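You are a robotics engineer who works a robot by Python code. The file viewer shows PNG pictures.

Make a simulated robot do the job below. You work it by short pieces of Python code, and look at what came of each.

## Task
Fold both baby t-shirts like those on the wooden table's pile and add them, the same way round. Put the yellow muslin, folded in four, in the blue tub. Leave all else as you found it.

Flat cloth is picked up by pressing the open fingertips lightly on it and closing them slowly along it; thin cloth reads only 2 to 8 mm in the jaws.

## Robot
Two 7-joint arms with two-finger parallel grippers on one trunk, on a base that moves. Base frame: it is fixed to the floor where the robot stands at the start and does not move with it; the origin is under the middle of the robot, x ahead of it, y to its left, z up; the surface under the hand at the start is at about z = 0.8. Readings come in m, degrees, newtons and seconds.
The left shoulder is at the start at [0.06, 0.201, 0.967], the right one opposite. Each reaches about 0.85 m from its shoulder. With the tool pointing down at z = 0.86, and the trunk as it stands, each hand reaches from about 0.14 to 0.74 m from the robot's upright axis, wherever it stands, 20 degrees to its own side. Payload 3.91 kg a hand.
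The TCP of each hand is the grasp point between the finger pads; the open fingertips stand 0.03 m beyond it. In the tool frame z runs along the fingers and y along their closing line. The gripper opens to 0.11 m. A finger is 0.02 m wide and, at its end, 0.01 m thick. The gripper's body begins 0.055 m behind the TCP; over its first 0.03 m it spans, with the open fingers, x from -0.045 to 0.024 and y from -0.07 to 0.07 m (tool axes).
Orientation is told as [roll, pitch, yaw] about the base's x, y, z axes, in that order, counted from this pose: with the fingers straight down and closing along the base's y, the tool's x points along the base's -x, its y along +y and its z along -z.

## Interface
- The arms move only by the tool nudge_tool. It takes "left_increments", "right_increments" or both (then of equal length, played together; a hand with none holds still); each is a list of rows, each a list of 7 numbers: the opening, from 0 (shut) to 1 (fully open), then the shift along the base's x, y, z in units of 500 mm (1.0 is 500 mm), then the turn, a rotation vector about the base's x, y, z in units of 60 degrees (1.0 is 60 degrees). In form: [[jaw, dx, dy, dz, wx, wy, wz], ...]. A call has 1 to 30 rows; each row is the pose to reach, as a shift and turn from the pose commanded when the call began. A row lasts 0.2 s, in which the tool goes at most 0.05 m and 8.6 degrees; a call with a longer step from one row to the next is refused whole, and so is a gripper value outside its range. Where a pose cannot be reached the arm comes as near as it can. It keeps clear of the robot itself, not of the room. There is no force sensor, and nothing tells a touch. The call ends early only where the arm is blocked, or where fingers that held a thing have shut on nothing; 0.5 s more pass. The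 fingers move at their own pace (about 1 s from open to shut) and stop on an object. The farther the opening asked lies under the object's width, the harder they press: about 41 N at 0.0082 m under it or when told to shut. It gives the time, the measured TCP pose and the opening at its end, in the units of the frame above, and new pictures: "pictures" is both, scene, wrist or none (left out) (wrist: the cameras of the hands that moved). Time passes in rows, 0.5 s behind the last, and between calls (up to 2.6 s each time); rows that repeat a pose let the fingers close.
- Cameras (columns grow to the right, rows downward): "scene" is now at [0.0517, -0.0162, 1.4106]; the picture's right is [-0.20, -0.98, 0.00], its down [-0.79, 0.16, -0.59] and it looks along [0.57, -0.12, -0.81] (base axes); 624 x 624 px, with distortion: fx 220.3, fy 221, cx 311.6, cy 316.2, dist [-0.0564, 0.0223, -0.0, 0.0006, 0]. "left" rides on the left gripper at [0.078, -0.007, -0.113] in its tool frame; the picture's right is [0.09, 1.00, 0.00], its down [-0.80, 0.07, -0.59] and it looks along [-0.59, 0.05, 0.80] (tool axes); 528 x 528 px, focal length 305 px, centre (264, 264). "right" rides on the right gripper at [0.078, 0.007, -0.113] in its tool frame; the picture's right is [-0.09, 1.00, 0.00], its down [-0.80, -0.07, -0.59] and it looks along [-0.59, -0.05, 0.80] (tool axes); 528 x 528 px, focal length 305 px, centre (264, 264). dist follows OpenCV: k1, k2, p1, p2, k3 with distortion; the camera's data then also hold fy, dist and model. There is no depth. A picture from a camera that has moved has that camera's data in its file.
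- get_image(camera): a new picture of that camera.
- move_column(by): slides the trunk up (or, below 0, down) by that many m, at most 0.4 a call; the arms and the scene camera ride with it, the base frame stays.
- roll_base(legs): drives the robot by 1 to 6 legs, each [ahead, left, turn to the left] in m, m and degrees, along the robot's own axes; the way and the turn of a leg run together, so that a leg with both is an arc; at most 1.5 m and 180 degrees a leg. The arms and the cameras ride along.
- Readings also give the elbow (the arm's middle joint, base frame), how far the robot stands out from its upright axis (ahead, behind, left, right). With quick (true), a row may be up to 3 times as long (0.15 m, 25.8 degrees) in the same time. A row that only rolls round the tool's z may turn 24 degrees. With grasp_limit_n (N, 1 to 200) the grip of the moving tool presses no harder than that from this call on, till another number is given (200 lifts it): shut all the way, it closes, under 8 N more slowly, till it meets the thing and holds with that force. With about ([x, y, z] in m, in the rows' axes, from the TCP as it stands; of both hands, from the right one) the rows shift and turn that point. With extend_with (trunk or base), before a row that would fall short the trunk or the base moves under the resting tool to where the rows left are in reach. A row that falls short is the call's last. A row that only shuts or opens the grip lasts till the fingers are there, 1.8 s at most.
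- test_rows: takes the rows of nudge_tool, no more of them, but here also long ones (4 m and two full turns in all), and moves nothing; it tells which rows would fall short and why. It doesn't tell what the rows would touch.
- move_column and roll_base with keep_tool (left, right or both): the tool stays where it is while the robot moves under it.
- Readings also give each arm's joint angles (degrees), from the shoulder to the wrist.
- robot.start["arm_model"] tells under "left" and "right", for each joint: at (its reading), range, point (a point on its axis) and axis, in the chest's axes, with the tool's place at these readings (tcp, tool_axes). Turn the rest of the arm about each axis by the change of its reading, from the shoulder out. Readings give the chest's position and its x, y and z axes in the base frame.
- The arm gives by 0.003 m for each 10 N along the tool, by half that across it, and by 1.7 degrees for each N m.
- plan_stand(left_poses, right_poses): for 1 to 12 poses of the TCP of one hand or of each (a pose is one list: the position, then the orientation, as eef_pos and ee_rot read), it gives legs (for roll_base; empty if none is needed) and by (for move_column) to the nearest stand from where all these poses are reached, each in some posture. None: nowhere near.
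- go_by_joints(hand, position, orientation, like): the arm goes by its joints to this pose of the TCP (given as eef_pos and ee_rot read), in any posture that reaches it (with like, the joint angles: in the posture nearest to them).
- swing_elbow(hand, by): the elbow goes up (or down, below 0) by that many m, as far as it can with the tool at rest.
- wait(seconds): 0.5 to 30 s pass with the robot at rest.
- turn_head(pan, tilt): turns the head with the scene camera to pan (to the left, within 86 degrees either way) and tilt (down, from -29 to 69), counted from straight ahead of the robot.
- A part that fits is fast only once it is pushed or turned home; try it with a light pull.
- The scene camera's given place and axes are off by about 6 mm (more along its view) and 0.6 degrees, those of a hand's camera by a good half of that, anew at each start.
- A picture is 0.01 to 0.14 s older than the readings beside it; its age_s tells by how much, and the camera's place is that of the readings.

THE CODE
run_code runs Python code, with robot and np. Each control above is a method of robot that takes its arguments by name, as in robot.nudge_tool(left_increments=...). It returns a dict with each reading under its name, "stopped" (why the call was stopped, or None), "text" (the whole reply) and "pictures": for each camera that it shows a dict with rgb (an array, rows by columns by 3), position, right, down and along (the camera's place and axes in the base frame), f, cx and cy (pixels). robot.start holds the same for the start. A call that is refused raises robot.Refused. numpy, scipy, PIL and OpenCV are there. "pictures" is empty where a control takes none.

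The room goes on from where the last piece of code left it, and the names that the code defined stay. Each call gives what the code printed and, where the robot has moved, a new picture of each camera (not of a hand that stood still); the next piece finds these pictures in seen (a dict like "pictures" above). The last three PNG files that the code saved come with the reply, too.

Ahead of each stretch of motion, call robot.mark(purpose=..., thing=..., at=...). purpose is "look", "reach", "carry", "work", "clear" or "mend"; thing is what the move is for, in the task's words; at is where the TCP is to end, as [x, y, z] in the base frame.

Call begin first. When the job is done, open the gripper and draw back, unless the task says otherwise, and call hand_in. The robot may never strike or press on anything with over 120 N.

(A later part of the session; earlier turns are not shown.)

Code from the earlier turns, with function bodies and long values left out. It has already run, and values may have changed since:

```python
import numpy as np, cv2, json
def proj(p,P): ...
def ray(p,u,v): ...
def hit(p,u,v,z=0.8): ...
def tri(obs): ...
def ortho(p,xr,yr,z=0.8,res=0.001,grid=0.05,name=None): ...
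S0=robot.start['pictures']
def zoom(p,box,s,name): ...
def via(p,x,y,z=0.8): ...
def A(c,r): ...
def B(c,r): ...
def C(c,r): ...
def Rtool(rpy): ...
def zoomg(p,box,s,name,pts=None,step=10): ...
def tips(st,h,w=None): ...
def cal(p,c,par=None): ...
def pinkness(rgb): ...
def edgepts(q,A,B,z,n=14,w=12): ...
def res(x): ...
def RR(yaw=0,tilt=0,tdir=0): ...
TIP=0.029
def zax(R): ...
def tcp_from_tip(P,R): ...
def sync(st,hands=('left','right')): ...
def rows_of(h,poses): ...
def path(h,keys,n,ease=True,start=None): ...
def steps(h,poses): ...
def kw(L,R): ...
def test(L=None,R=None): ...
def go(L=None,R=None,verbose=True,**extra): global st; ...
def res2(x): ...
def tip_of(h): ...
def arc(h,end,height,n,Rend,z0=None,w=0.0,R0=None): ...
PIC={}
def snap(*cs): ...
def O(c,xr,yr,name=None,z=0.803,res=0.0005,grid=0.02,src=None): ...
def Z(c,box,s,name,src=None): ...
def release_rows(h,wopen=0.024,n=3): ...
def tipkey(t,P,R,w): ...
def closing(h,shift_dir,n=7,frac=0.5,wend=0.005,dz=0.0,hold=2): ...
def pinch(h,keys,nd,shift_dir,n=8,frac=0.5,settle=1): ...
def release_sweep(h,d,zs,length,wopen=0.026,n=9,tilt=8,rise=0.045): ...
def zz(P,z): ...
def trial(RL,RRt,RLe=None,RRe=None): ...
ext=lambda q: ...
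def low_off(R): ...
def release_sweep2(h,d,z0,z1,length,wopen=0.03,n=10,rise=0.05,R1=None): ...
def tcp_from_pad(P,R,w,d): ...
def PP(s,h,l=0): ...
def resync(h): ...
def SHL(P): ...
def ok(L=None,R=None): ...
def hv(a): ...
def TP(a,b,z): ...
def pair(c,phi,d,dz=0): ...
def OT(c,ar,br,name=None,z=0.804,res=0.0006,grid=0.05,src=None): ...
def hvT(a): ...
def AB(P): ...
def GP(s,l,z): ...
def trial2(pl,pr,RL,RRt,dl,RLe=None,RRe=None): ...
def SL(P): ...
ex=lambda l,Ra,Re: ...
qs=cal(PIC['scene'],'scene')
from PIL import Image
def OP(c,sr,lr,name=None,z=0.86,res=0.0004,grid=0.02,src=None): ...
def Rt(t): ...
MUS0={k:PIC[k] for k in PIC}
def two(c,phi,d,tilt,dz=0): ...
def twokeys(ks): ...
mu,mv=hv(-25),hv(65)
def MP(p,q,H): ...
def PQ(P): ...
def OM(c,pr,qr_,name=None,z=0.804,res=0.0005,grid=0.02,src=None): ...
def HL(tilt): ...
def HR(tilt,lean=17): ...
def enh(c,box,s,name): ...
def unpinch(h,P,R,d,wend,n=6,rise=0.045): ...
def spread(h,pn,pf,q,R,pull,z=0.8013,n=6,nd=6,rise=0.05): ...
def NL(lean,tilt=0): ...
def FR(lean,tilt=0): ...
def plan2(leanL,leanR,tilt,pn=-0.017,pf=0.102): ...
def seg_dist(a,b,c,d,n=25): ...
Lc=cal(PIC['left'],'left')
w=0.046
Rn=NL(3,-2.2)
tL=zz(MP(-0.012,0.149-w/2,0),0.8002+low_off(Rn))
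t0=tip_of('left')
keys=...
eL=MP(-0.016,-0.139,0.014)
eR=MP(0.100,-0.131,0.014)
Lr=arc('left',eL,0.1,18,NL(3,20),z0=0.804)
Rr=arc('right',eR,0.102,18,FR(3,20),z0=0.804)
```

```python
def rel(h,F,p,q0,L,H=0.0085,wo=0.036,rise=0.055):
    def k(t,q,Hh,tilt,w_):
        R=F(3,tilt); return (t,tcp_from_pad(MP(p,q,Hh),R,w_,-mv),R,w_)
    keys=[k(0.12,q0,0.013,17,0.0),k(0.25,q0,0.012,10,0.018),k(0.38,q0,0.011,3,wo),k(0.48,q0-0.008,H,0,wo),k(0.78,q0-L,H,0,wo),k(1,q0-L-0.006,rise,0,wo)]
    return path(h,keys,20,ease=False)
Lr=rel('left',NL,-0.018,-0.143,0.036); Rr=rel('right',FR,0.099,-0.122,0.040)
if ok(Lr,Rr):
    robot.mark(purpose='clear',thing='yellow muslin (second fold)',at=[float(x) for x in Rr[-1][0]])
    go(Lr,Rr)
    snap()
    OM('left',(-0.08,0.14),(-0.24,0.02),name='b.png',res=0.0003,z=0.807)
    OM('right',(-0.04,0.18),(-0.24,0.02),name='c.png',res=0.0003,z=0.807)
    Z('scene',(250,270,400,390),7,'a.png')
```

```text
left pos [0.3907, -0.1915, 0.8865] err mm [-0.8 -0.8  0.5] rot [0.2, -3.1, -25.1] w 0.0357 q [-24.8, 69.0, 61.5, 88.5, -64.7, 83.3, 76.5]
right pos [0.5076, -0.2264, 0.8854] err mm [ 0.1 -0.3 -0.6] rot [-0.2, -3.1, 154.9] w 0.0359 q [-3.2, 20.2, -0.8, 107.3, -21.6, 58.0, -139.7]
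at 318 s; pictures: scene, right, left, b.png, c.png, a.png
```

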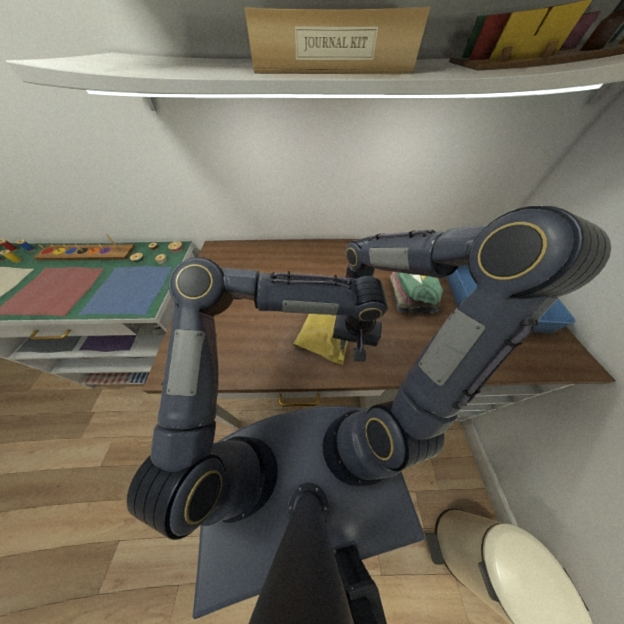

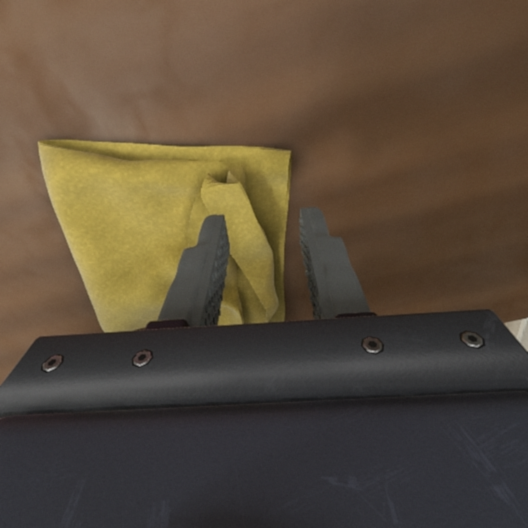

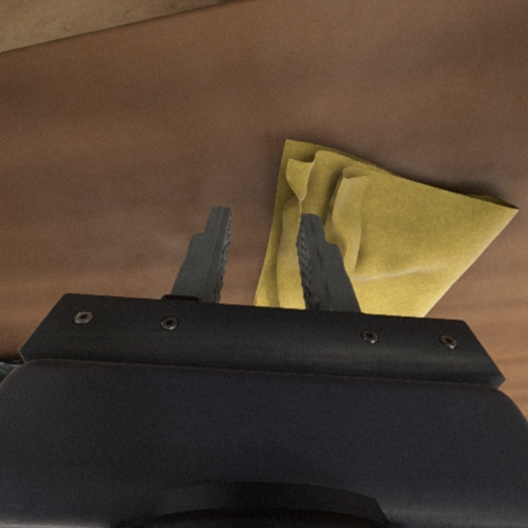

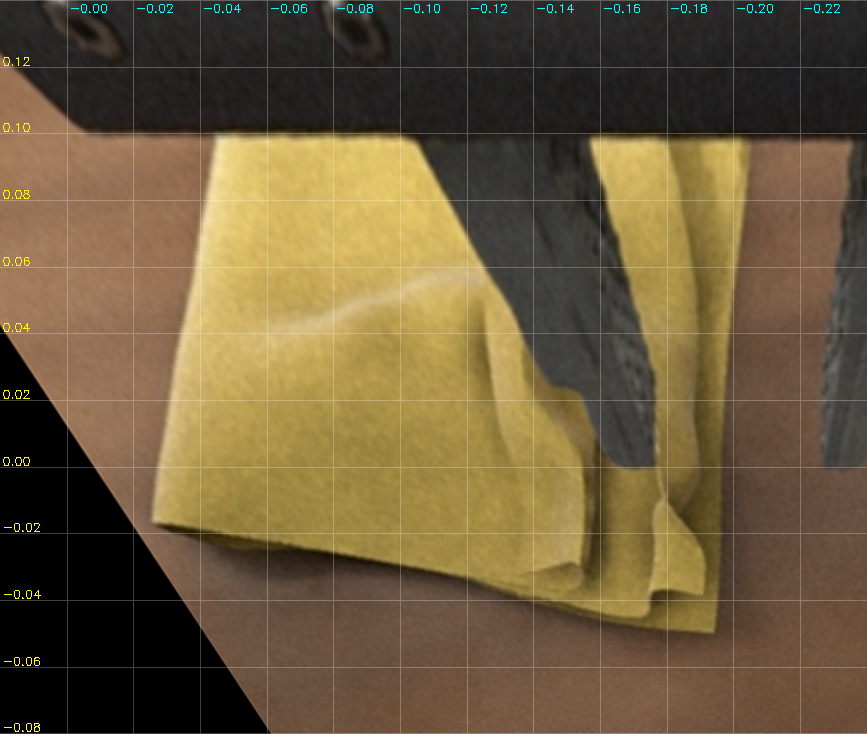

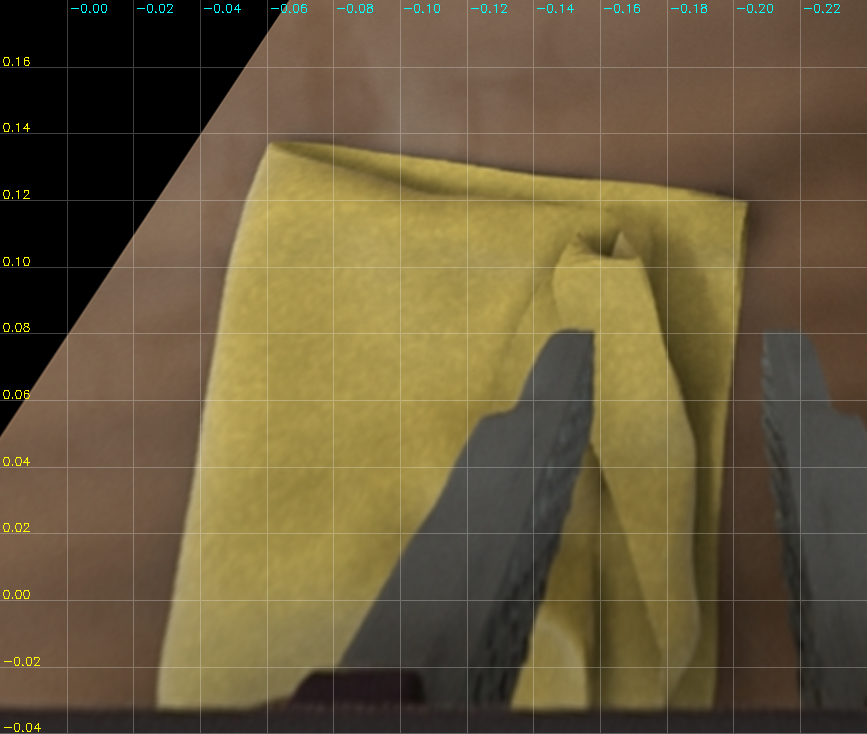

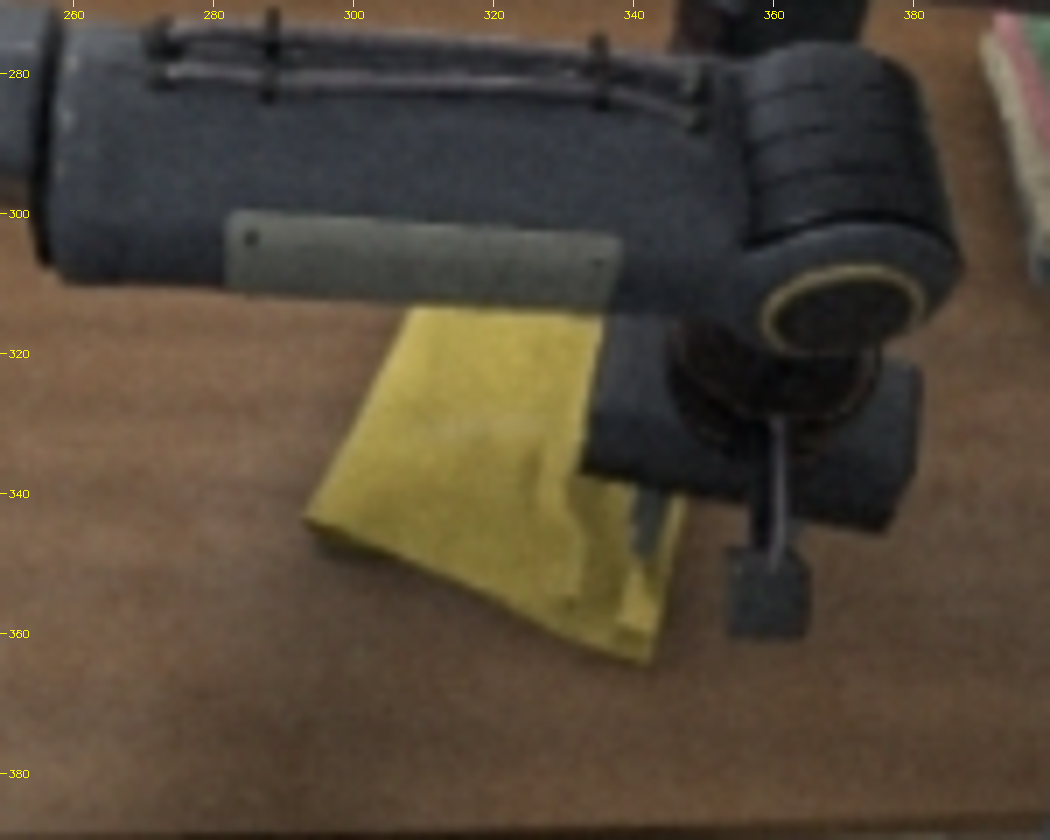

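```python
Z('left',(240,125,420,320),5.4,'a.png'); Z('right',(150,125,330,335),5,'b.png')
```

```text
at 318 s; pictures: a.png, b.png
```

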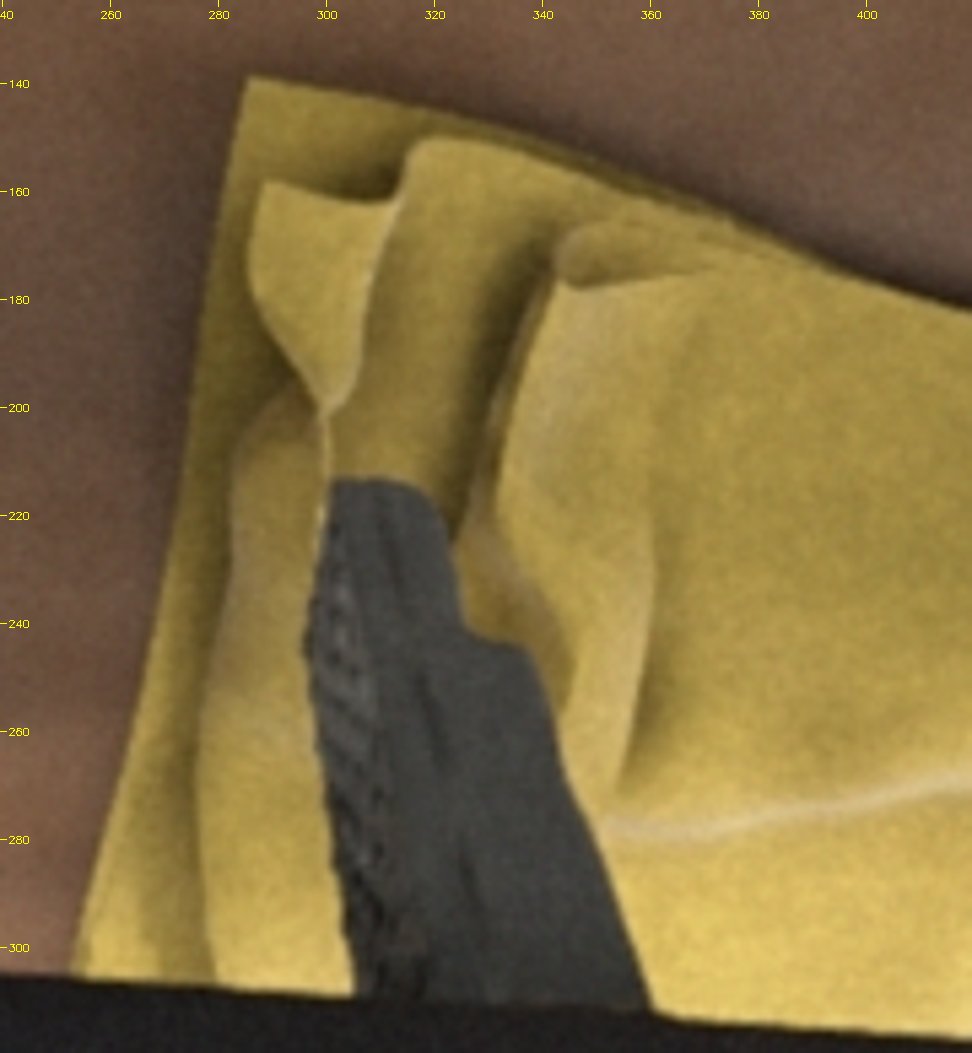

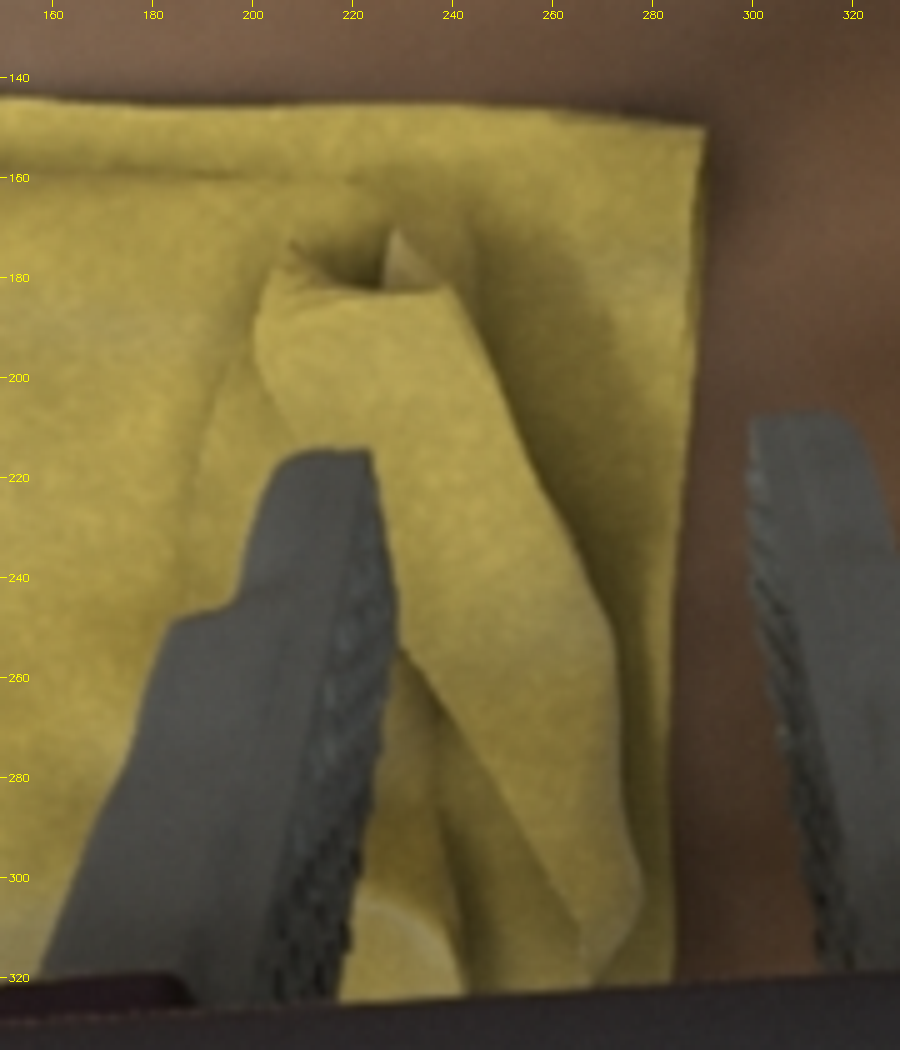

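```python
dv=hv(57)
def NL2(lean,tilt=0): return RR(0,tilt,57)*RR(-33,lean,-33)
def FR2(lean,tilt=0): return RR(0,tilt,57)*RR(147,lean,147)
def unroll(h,F,pin,zpin,ws,dzs,zoff,lean=3,n=9):
    def pose(w_,dz,up=0):
        R=F(lean,-np.degrees(np.arcsin(dz/w_))); P=zz(pin,zpin-zoff+low_off(F(lean))+up)
        return (tcp_from_pad(P,R,w_,-dv),R,w_)
    a=pose(ws[0],dzs[0]); b=pose(ws[0],dzs[0],0.025)
    rows=path(h,[(0.6,)+b,(1,)+a],8); rows+=[rows[-1]]
    for w_ in np.linspace(ws[0],ws[-1],n+1)[1:]: rows.append(pose(w_,np.interp(w_,ws,dzs)))
    rows+=[rows[-1]]
    e=pose(ws[-1],dzs[-1],0.06)
    rows+=path(h,[(1,)+e],4,start=rows[-1])
    return rows
Lr=unroll('left',NL2,MP(0.001,-0.098,0),0.8037,[0.03,0.06,0.085,0.108],[0.0018,0.0012,0.0005,0.0],0.0005)
Rr=unroll('right',FR2,MP(0.101,-0.103,0),0.8037,[0.044,0.07,0.09,0.11],[0.004,0.003,0.0015,0.0005],-0.0005)
for r,h in((Lr,'l'),(Rr,'r')):
    for i in(8,13,17):
        p,R,w_=r[i]; y=R.apply([0,1,0.]); y=y if y@dv>0 else -y; t=p+TIP*zax(R); print(h,i,PQ(t+y*w_/2),PQ(t-y*w_/2))
if ok(Lr,Rr):
    robot.mark(purpose='work',thing='yellow muslin (smooth the second fold)',at=[float(x) for x in Rr[-1][0]])
    go(Lr,Rr)
    snap()
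    OM('left',(-0.08,0.14),(-0.26,0.0),name='b.png',res=0.0003,z=0.807)
    OM('right',(-0.04,0.18),(-0.26,0.0),name='c.png',res=0.0003,z=0.807)
```

```text
l 8 [ 0.001  -0.098   0.0017] [-0.0032 -0.1277  0.0035]
l 13 [ 0.001  -0.098   0.0017] [-0.0092 -0.1706  0.0026]
l 17 [ 0.001  -0.098   0.0017] [-0.014  -0.2049  0.0017]
r 8 [ 0.101  -0.103   0.0027] [ 0.0949 -0.1464  0.0067]
r 13 [ 0.101  -0.103   0.0027] [ 0.0898 -0.1829  0.0049]
r 17 [ 0.101  -0.103   0.0027] [ 0.0857 -0.2119  0.0032]
left pos [0.4227, -0.1483, 0.8941] err mm [-1.1  0.4  1.4] rot [0.0, -3.1, -33.0] w 0.1075 q [-16.2, 65.9, 64.0, 92.6, -64.9, 83.8, 64.2]
right pos [0.5141, -0.1976, 0.8937] err mm [-0.3  0.3 -0.2] rot [0.3, -3.1, 147.1] w 0.11 q [-6.7, 21.8, 0.4, 105.7, -21.4, 59.5, -127.6]
at 323 s; pictures: scene, right, left, b.png, c.png
```

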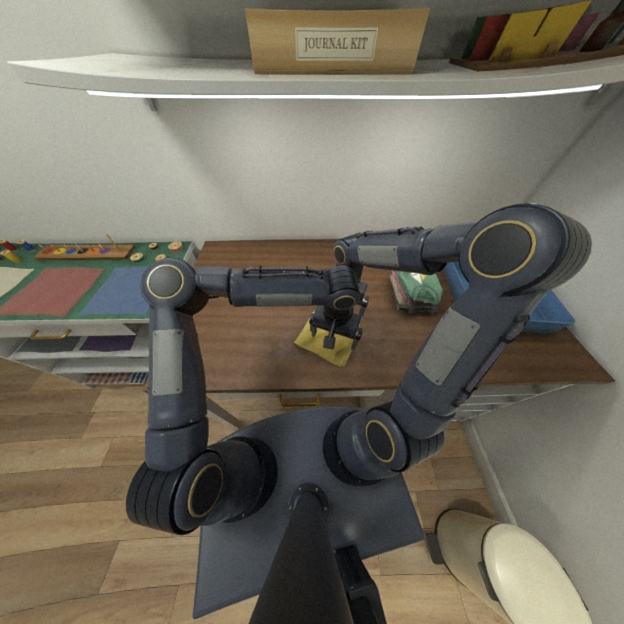

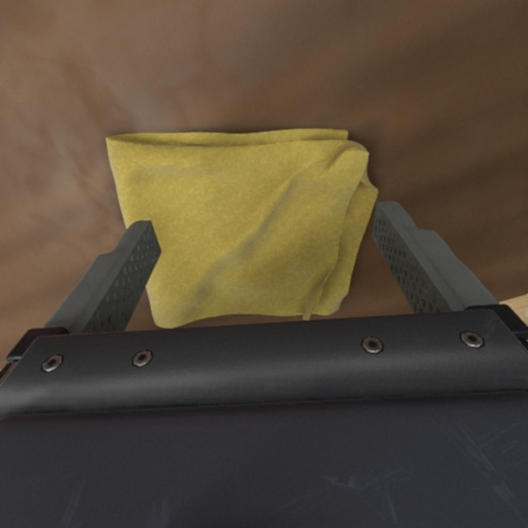

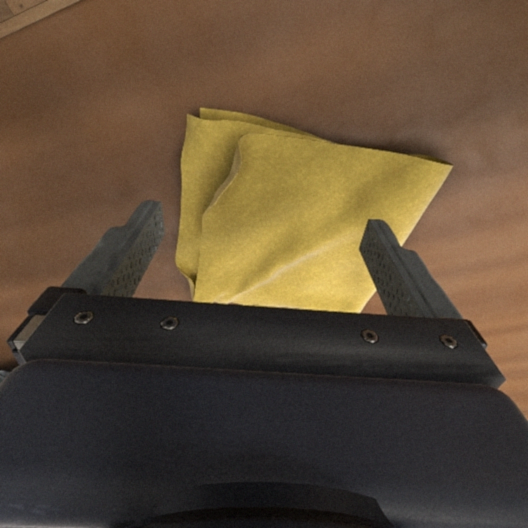

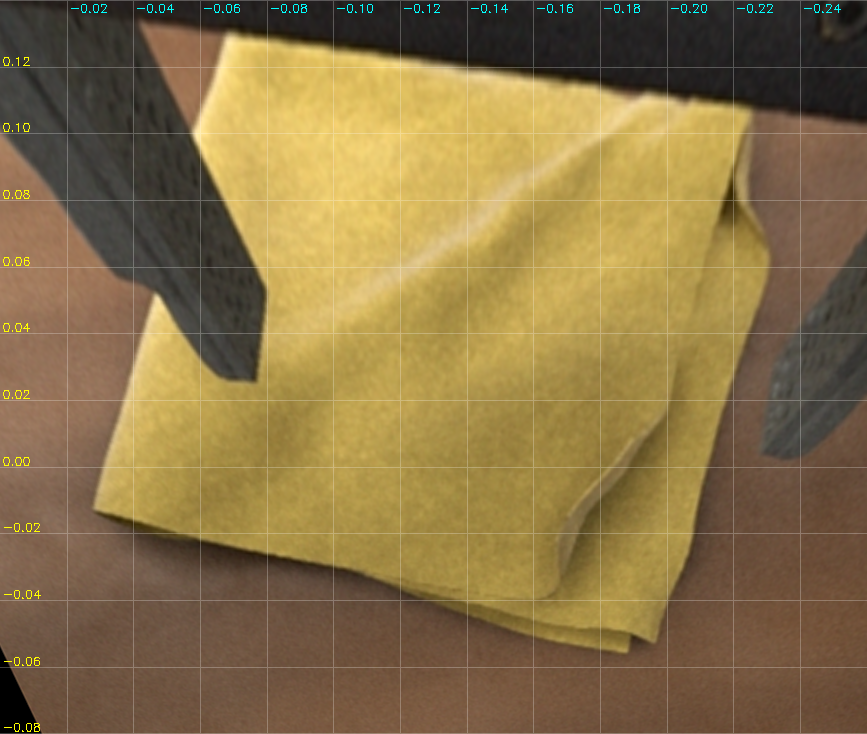

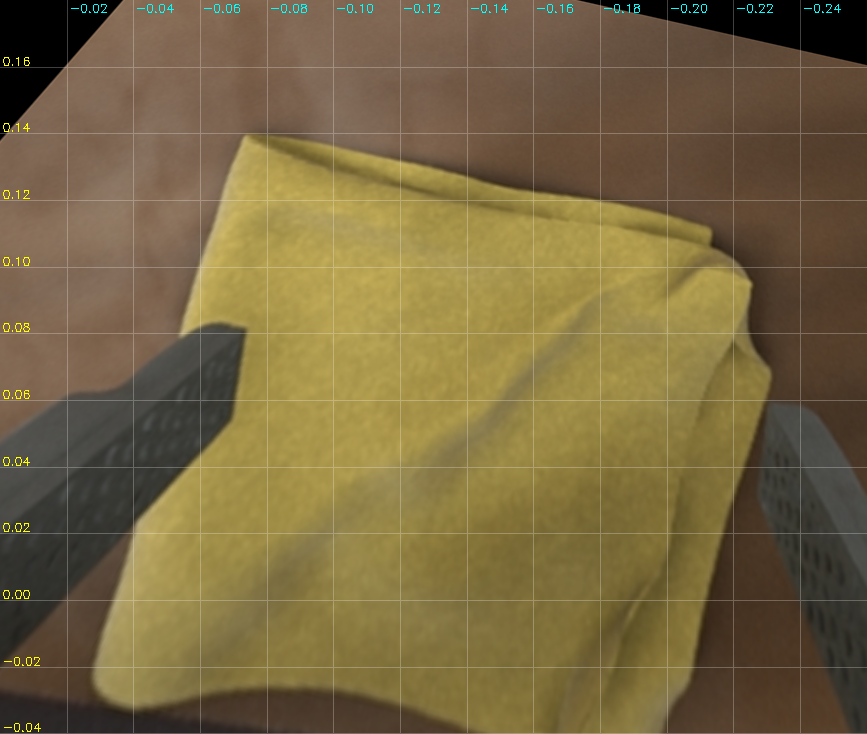

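```python
zoomg(S0['scene'],(420,220,600,350),6,'a.png',step=20)
zoomg(MUS0['scene'],(420,220,600,350),6,'b.png',step=20)
zoomg(qs,(420,220,600,350),6,'c.png',step=20)
```

```text
at 323 s; pictures: a.png, b.png, c.png
```

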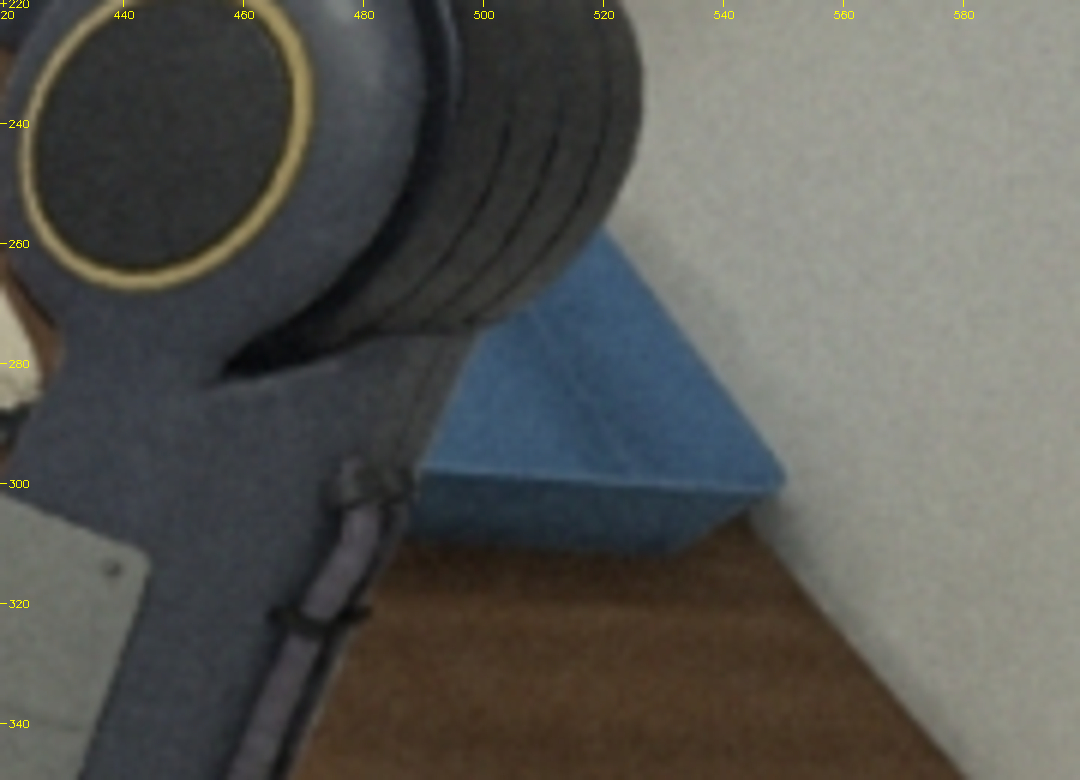

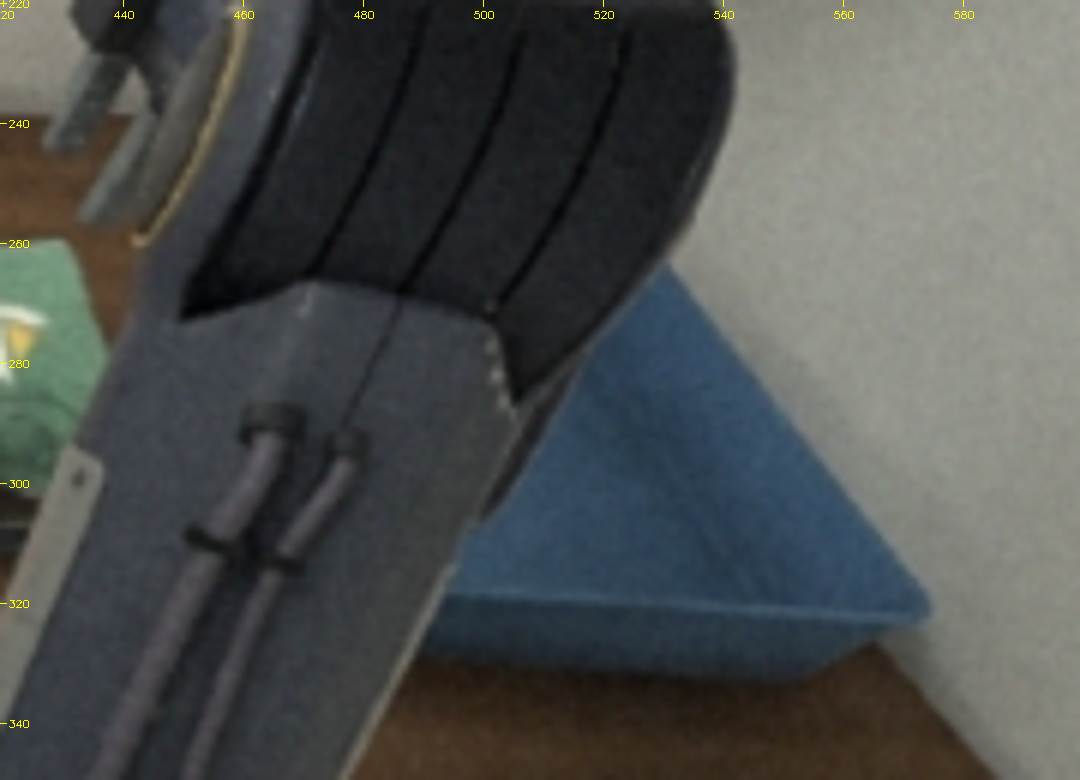

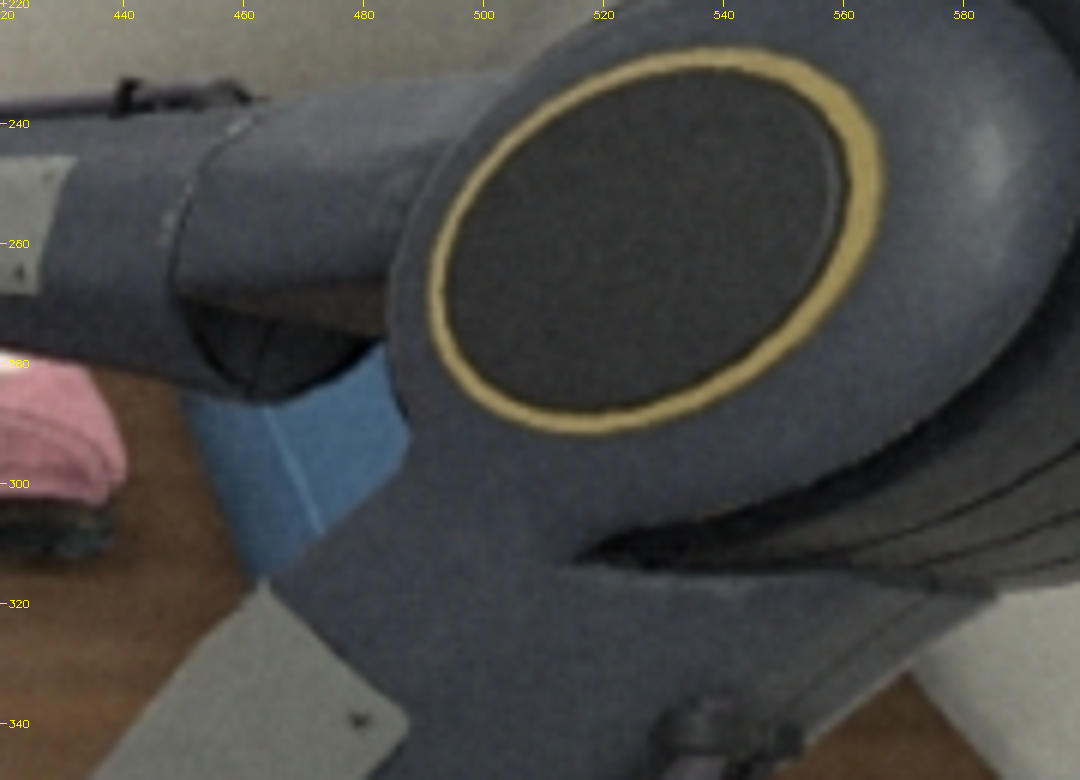

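```python
A=cal(S0['scene'],'scene'); B=cal(MUS0['scene'],'scene')
for a,b in(((550,300),(574.5,321.5)),((532,311),(553,333))):
    X,e=tri([(A,*a),(B,*b)]); print(X,AB(X),e)
for z in(0.87,0.885,0.90):
    print(z,[AB(hit(B,u_,v_,z))[:2].round(3).tolist() for u_,v_ in((447,257),(527,260),(576,322),(476,318))])
print('foot',[AB(hit(B,u_,v_,0.802))[:2].round(3).tolist() for u_,v_ in((553,333),(490,329),(468,328),(449,285),(444,268))])
print('inner floor edge',[AB(hit(B,u_,v_,0.806))[:2].round(3).tolist() for u_,v_ in((546,318),(521,285))])
```

```text
[ 0.3242 -0.9168  0.8695] [ 0.4829 -0.8441  0.8695] [array([ 0.1, -0. ]), array([-0.1,  0. ])]
[ 0.3152 -0.874   0.8291] [ 0.4664 -0.8035  0.8291] [array([-0.3,  0.1]), array([ 0.3, -0.1])]
0.87 [[0.796, -0.553], [0.776, -0.876], [0.481, -0.847], [0.505, -0.531]]
0.885 [[0.779, -0.538], [0.758, -0.852], [0.471, -0.824], [0.495, -0.516]]
0.9 [[0.761, -0.523], [0.741, -0.828], [0.462, -0.801], [0.485, -0.501]]
foot [[0.481, -0.839], [0.504, -0.625], [0.51, -0.548], [0.71, -0.562], [0.808, -0.58]]
inner floor edge [[0.541, -0.852], [0.702, -0.858]]
at 323 s; pictures: none, as the robot has not moved
```

```python
Cc=MP(0.139,-0.0735,0); dd=hv(187.5); w=0.042
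Rq=RR(97.5,5,187.5)
tq=zz(Cc+dd*(w/2-0.002),0.8027)
Rr=path('right',[tipkey(0.5,tq+[-0.01,-0.025,0.06],RR(122,3,170),0.07),tipkey(1,tq+[0,0,0.03],Rq,w)],12)
Lr=path('left',[(0.5,np.array([0.44,0.03,0.96]),RR(-18),0.11),(1,np.array([0.47,0.22,1.0]),RR(0),0.11)],12)
if ok(Lr,Rr):
    robot.mark(purpose='reach',thing='yellow muslin (closed corner)',at=[float(x) for x in tcp_from_tip(tq,Rq)])
    go(Lr,Rr)
    snap()
    OM('right',(0.04,0.18),(-0.16,-0.02),name='c.png',res=0.0002,z=0.806)
    Z('scene',(420,220,600,350),6,'a.png'); TUB=PIC['scene']
    print(PQ(tq))
```

```text
left pos [0.4691, 0.2192, 1.0006] err mm [-0.9 -0.8  0.6] rot [0.0, 0.0, 0.0] w 0.1075 q [57.0, 34.8, 96.9, 105.2, -48.6, 96.2, 47.7]
right pos [0.5739, -0.1426, 0.8618] err mm [ 0.3 -0.1  0.2] rot [5.0, 0.0, 97.6] w 0.042 q [-19.4, 37.7, -10.9, 91.7, -14.6, 60.7, -78.3]
[ 0.123  -0.0837  0.0007]
at 327 s; pictures: scene, right, left, c.png, a.png
```

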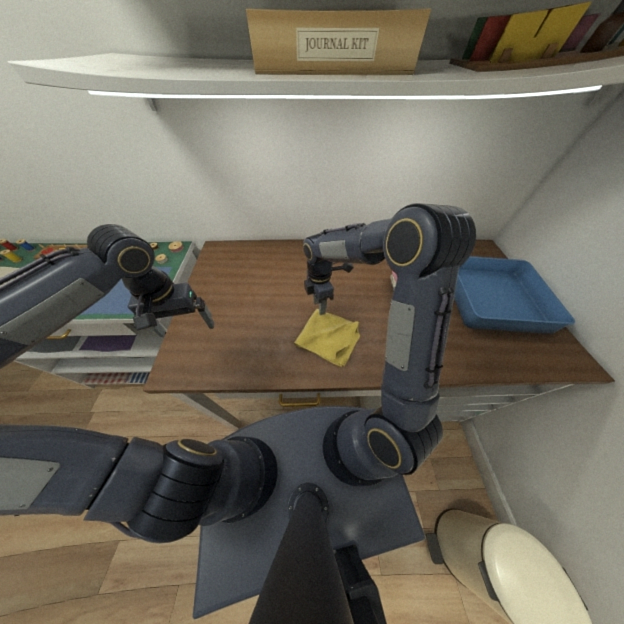

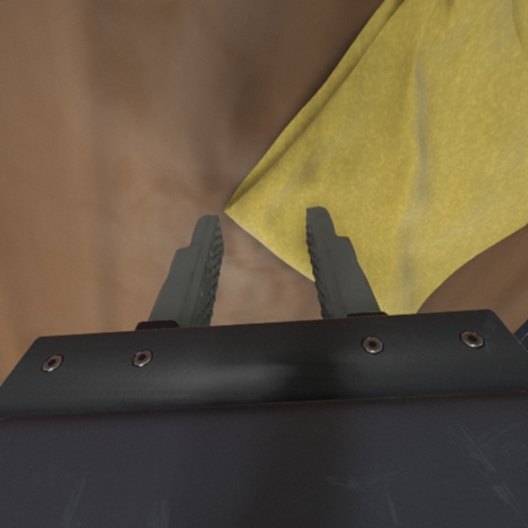

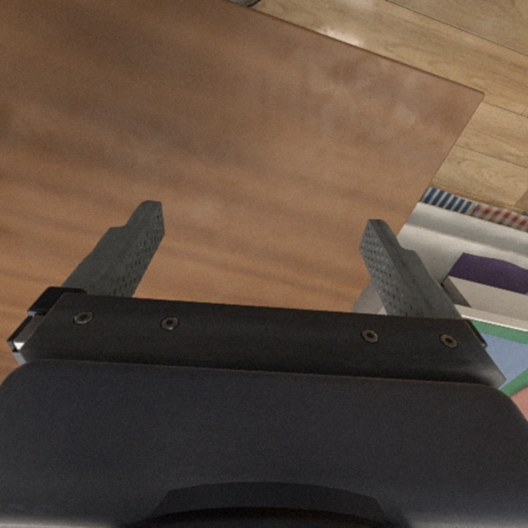

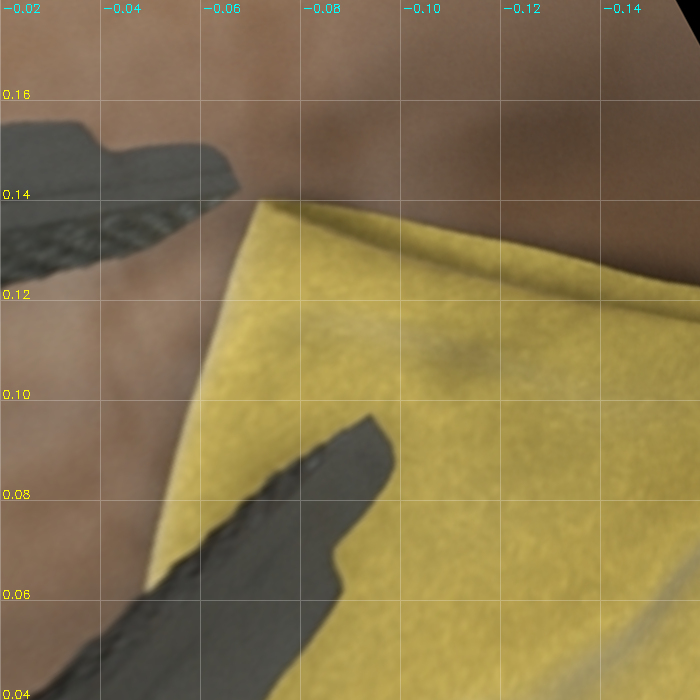

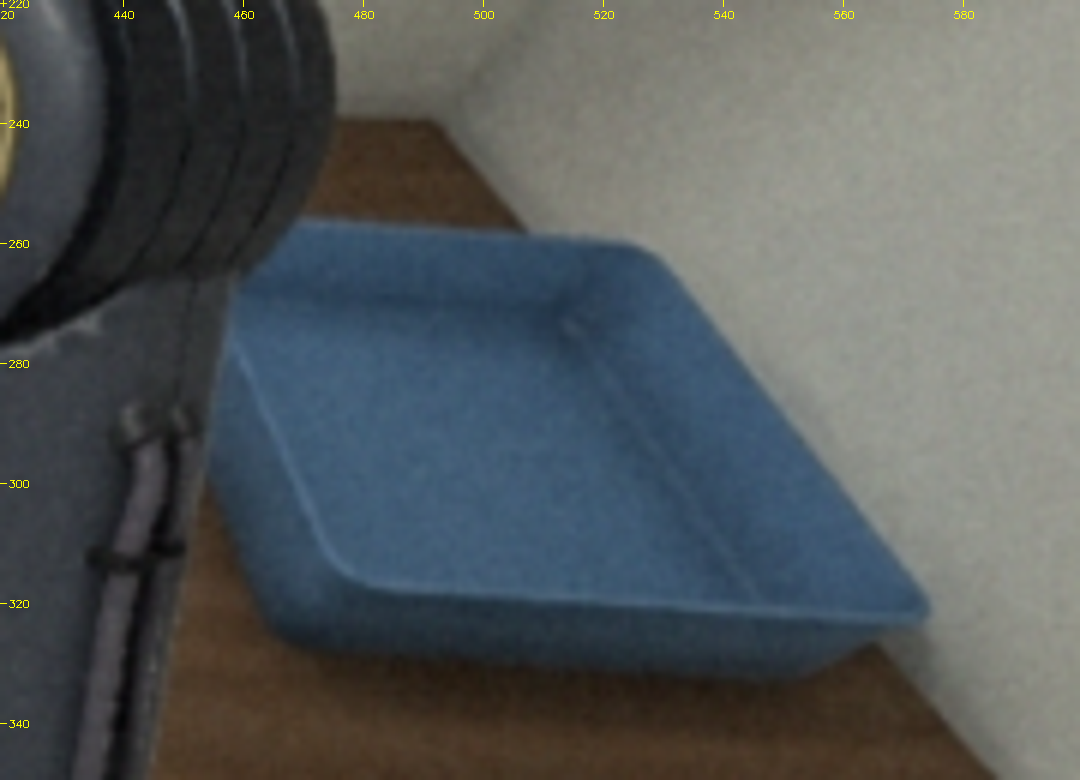

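```python
tq=zz(MP(0.140,-0.072,0)+dd*(w/2-0.002),0.8024)
Rr=pinch('right',[tipkey(1,tq,Rq,w)],4,dd,n=10,frac=0.15)
if ok(None,Rr):
    robot.mark(purpose='reach',thing='yellow muslin (closed corner)',at=[float(x) for x in Rr[-1][0]])
    go(None,Rr)
    snap('right'); Z('right',(180,80,480,330),3.4,'a.png')
B=cal(TUB,'scene')
rim=[hit(B,u_,v_,0.872) for u_,v_ in((447,256),(528,260),(576.5,322.5),(476,317))]
print([r[:2].round(3).tolist() for r in rim],np.mean(rim,0))
print('floor far right',hit(B,513,271,0.806))
```

```text
right pos [0.5696, -0.1423, 0.8325] err mm [-0.  -0.   1.2] rot [5.1, 0.1, 97.6] w 0.0029 q [-18.4, 40.2, -10.9, 93.9, -15.2, 56.0, -77.8]
[[0.689, -0.688], [0.605, -1.002], [0.319, -0.917], [0.404, -0.613]] [ 0.5041 -0.8051  0.872 ]
floor far right [ 0.6138 -0.9991  0.806 ]
at 336 s; pictures: scene, right, a.png
```

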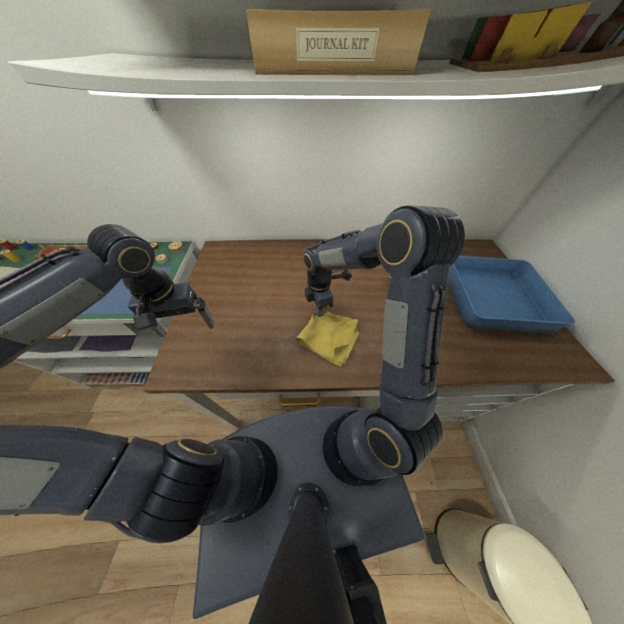

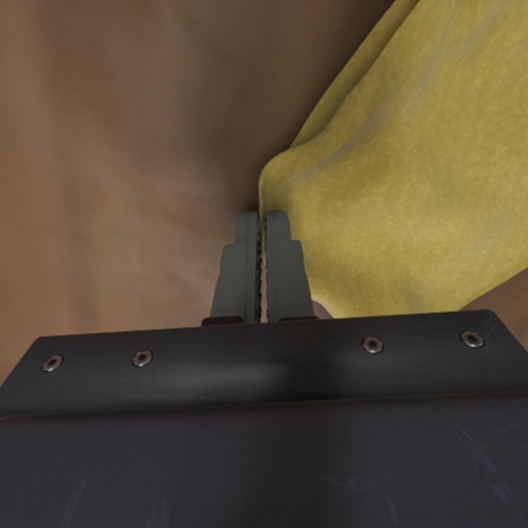

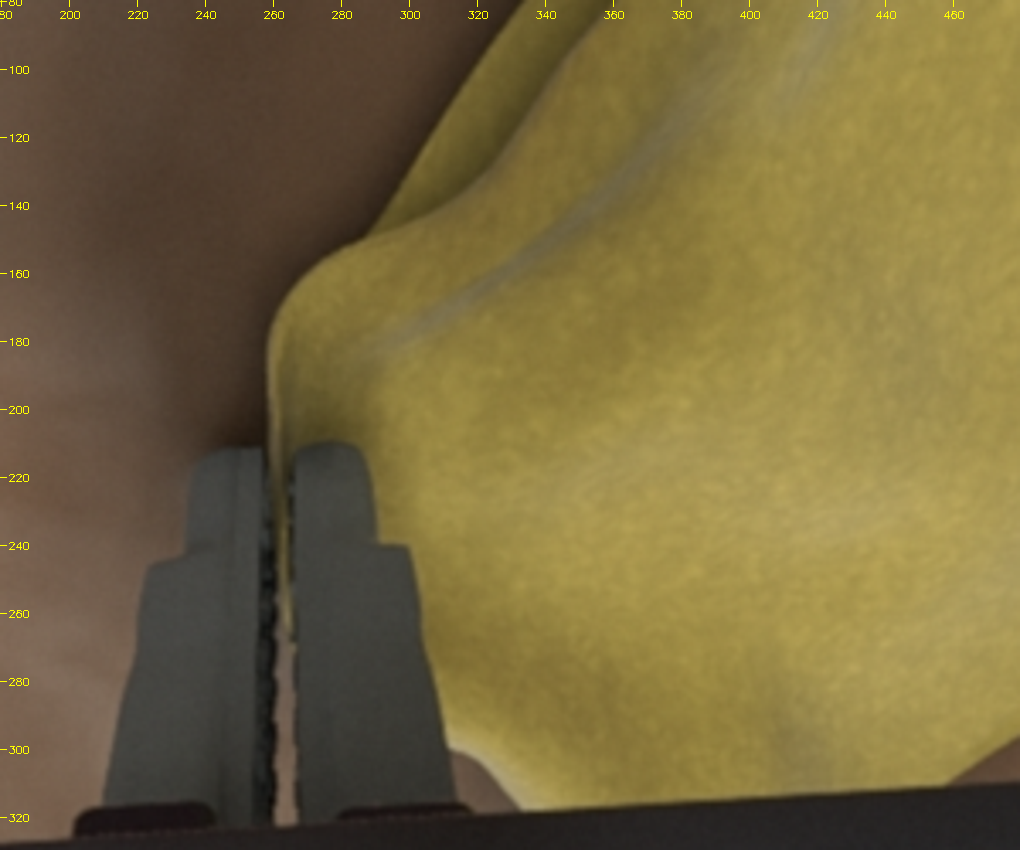

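```python
TC=np.array([0.503,-0.803,0]); td=hv(-61)
def TT(s,z,l=0): return TC+td*s+hv(29)*l+[0,0,z]
def RT_(tilt): return RR(29,tilt,-61)
keys=[tipkey(0.13,np.array([0.545,-0.15,0.885]),RR(95,3,187),0),
      tipkey(0.30,np.array([0.535,-0.20,1.03]),RR(84,8,-10),0),
      tipkey(0.50,np.array([0.54,-0.38,1.125]),RR(64,26,-30),0),
      tipkey(0.74,np.array([0.535,-0.66,1.135]),RR(42,46,-52),0),
      tipkey(1,TT(0.085,1.065),RT_(58),0)]
Rr=path('right',keys,30)
test(None,Rr)
if ok(None,Rr):
    robot.mark(purpose='carry',thing='yellow muslin to the blue tub',at=[float(x) for x in Rr[-1][0]])
    go(None,Rr)
    snap()
    Z('scene',(420,180,620,350),5.4,'a.png')
```

```text
right max step (0.0483, np.float64(5.49))
every row is in reach
right pos [0.5319, -0.8562, 1.08] err mm [-0.4 -0.4 -0.4] rot [-58.0, 0.1, 29.0] w 0.0025 q [42.7, 38.1, -31.8, 33.3, 13.8, 35.9, -93.6]
at 344 s; pictures: scene, right, a.png
```

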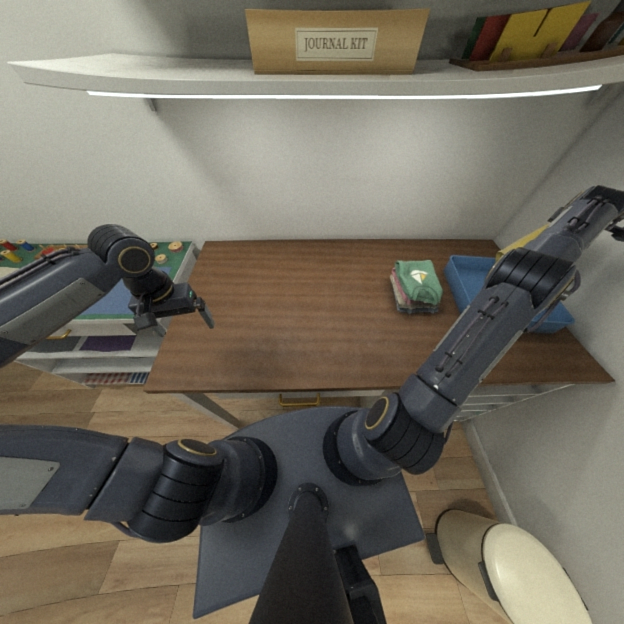

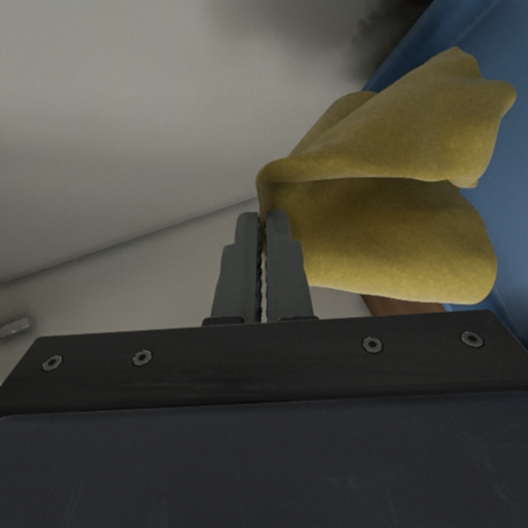

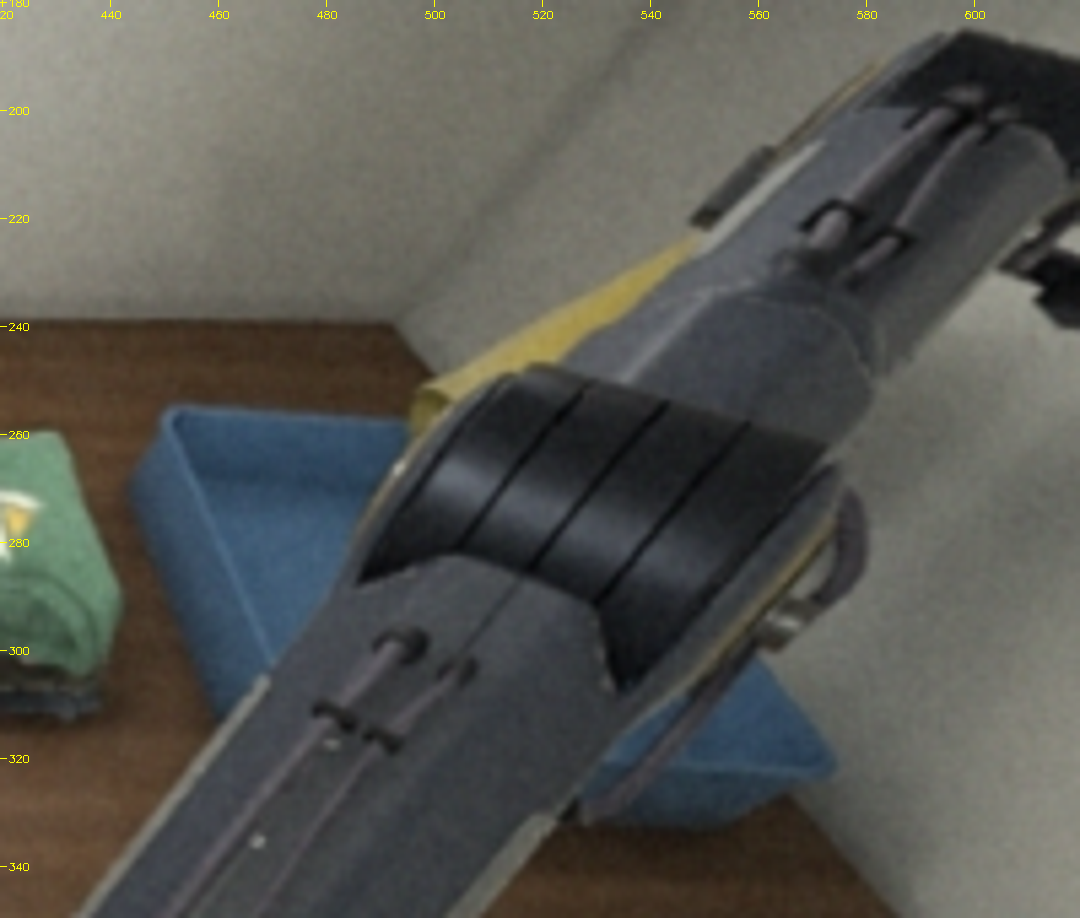

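```python
snap()
from PIL import ImageDraw
Rc=cal(PIC['right'],'right'); S=cal(PIC['scene'],'scene')
T=tip_of('right'); ap=T+[0,0,0.02]; lv=hv(29)
pts=[ap,ap+lv*0.117-[0,0,0.117],ap-[0,0,0.233],ap-lv*0.117-[0,0,0.117],ap,ap-[0,0,0.233]]
for q,c,box,s,nm in((Rc,'right',(200,0,528,340),3.1,'a.png'),(S,'scene',(460,180,620,320),6.5,'b.png')):
    im=Image.fromarray(PIC[c]['rgb']).crop(box); im=im.resize((int(im.width*s),int(im.height*s)),Image.BICUBIC)
    a=np.asarray(im).astype(float); im=Image.fromarray(np.clip((a/255)**0.8*300,0,255).astype(np.uint8))
    d=ImageDraw.Draw(im); uv=(proj(q,np.array(pts))-box[:2])*s
    d.line([tuple(x) for x in uv],fill=(255,0,0),width=1); im.save(nm)
print(Rc['position'],T)
```

```text
[ 0.4206 -0.812   1.1319] [ 0.5442 -0.8773  1.065 ]
at 345 s; pictures: a.png, b.png
```

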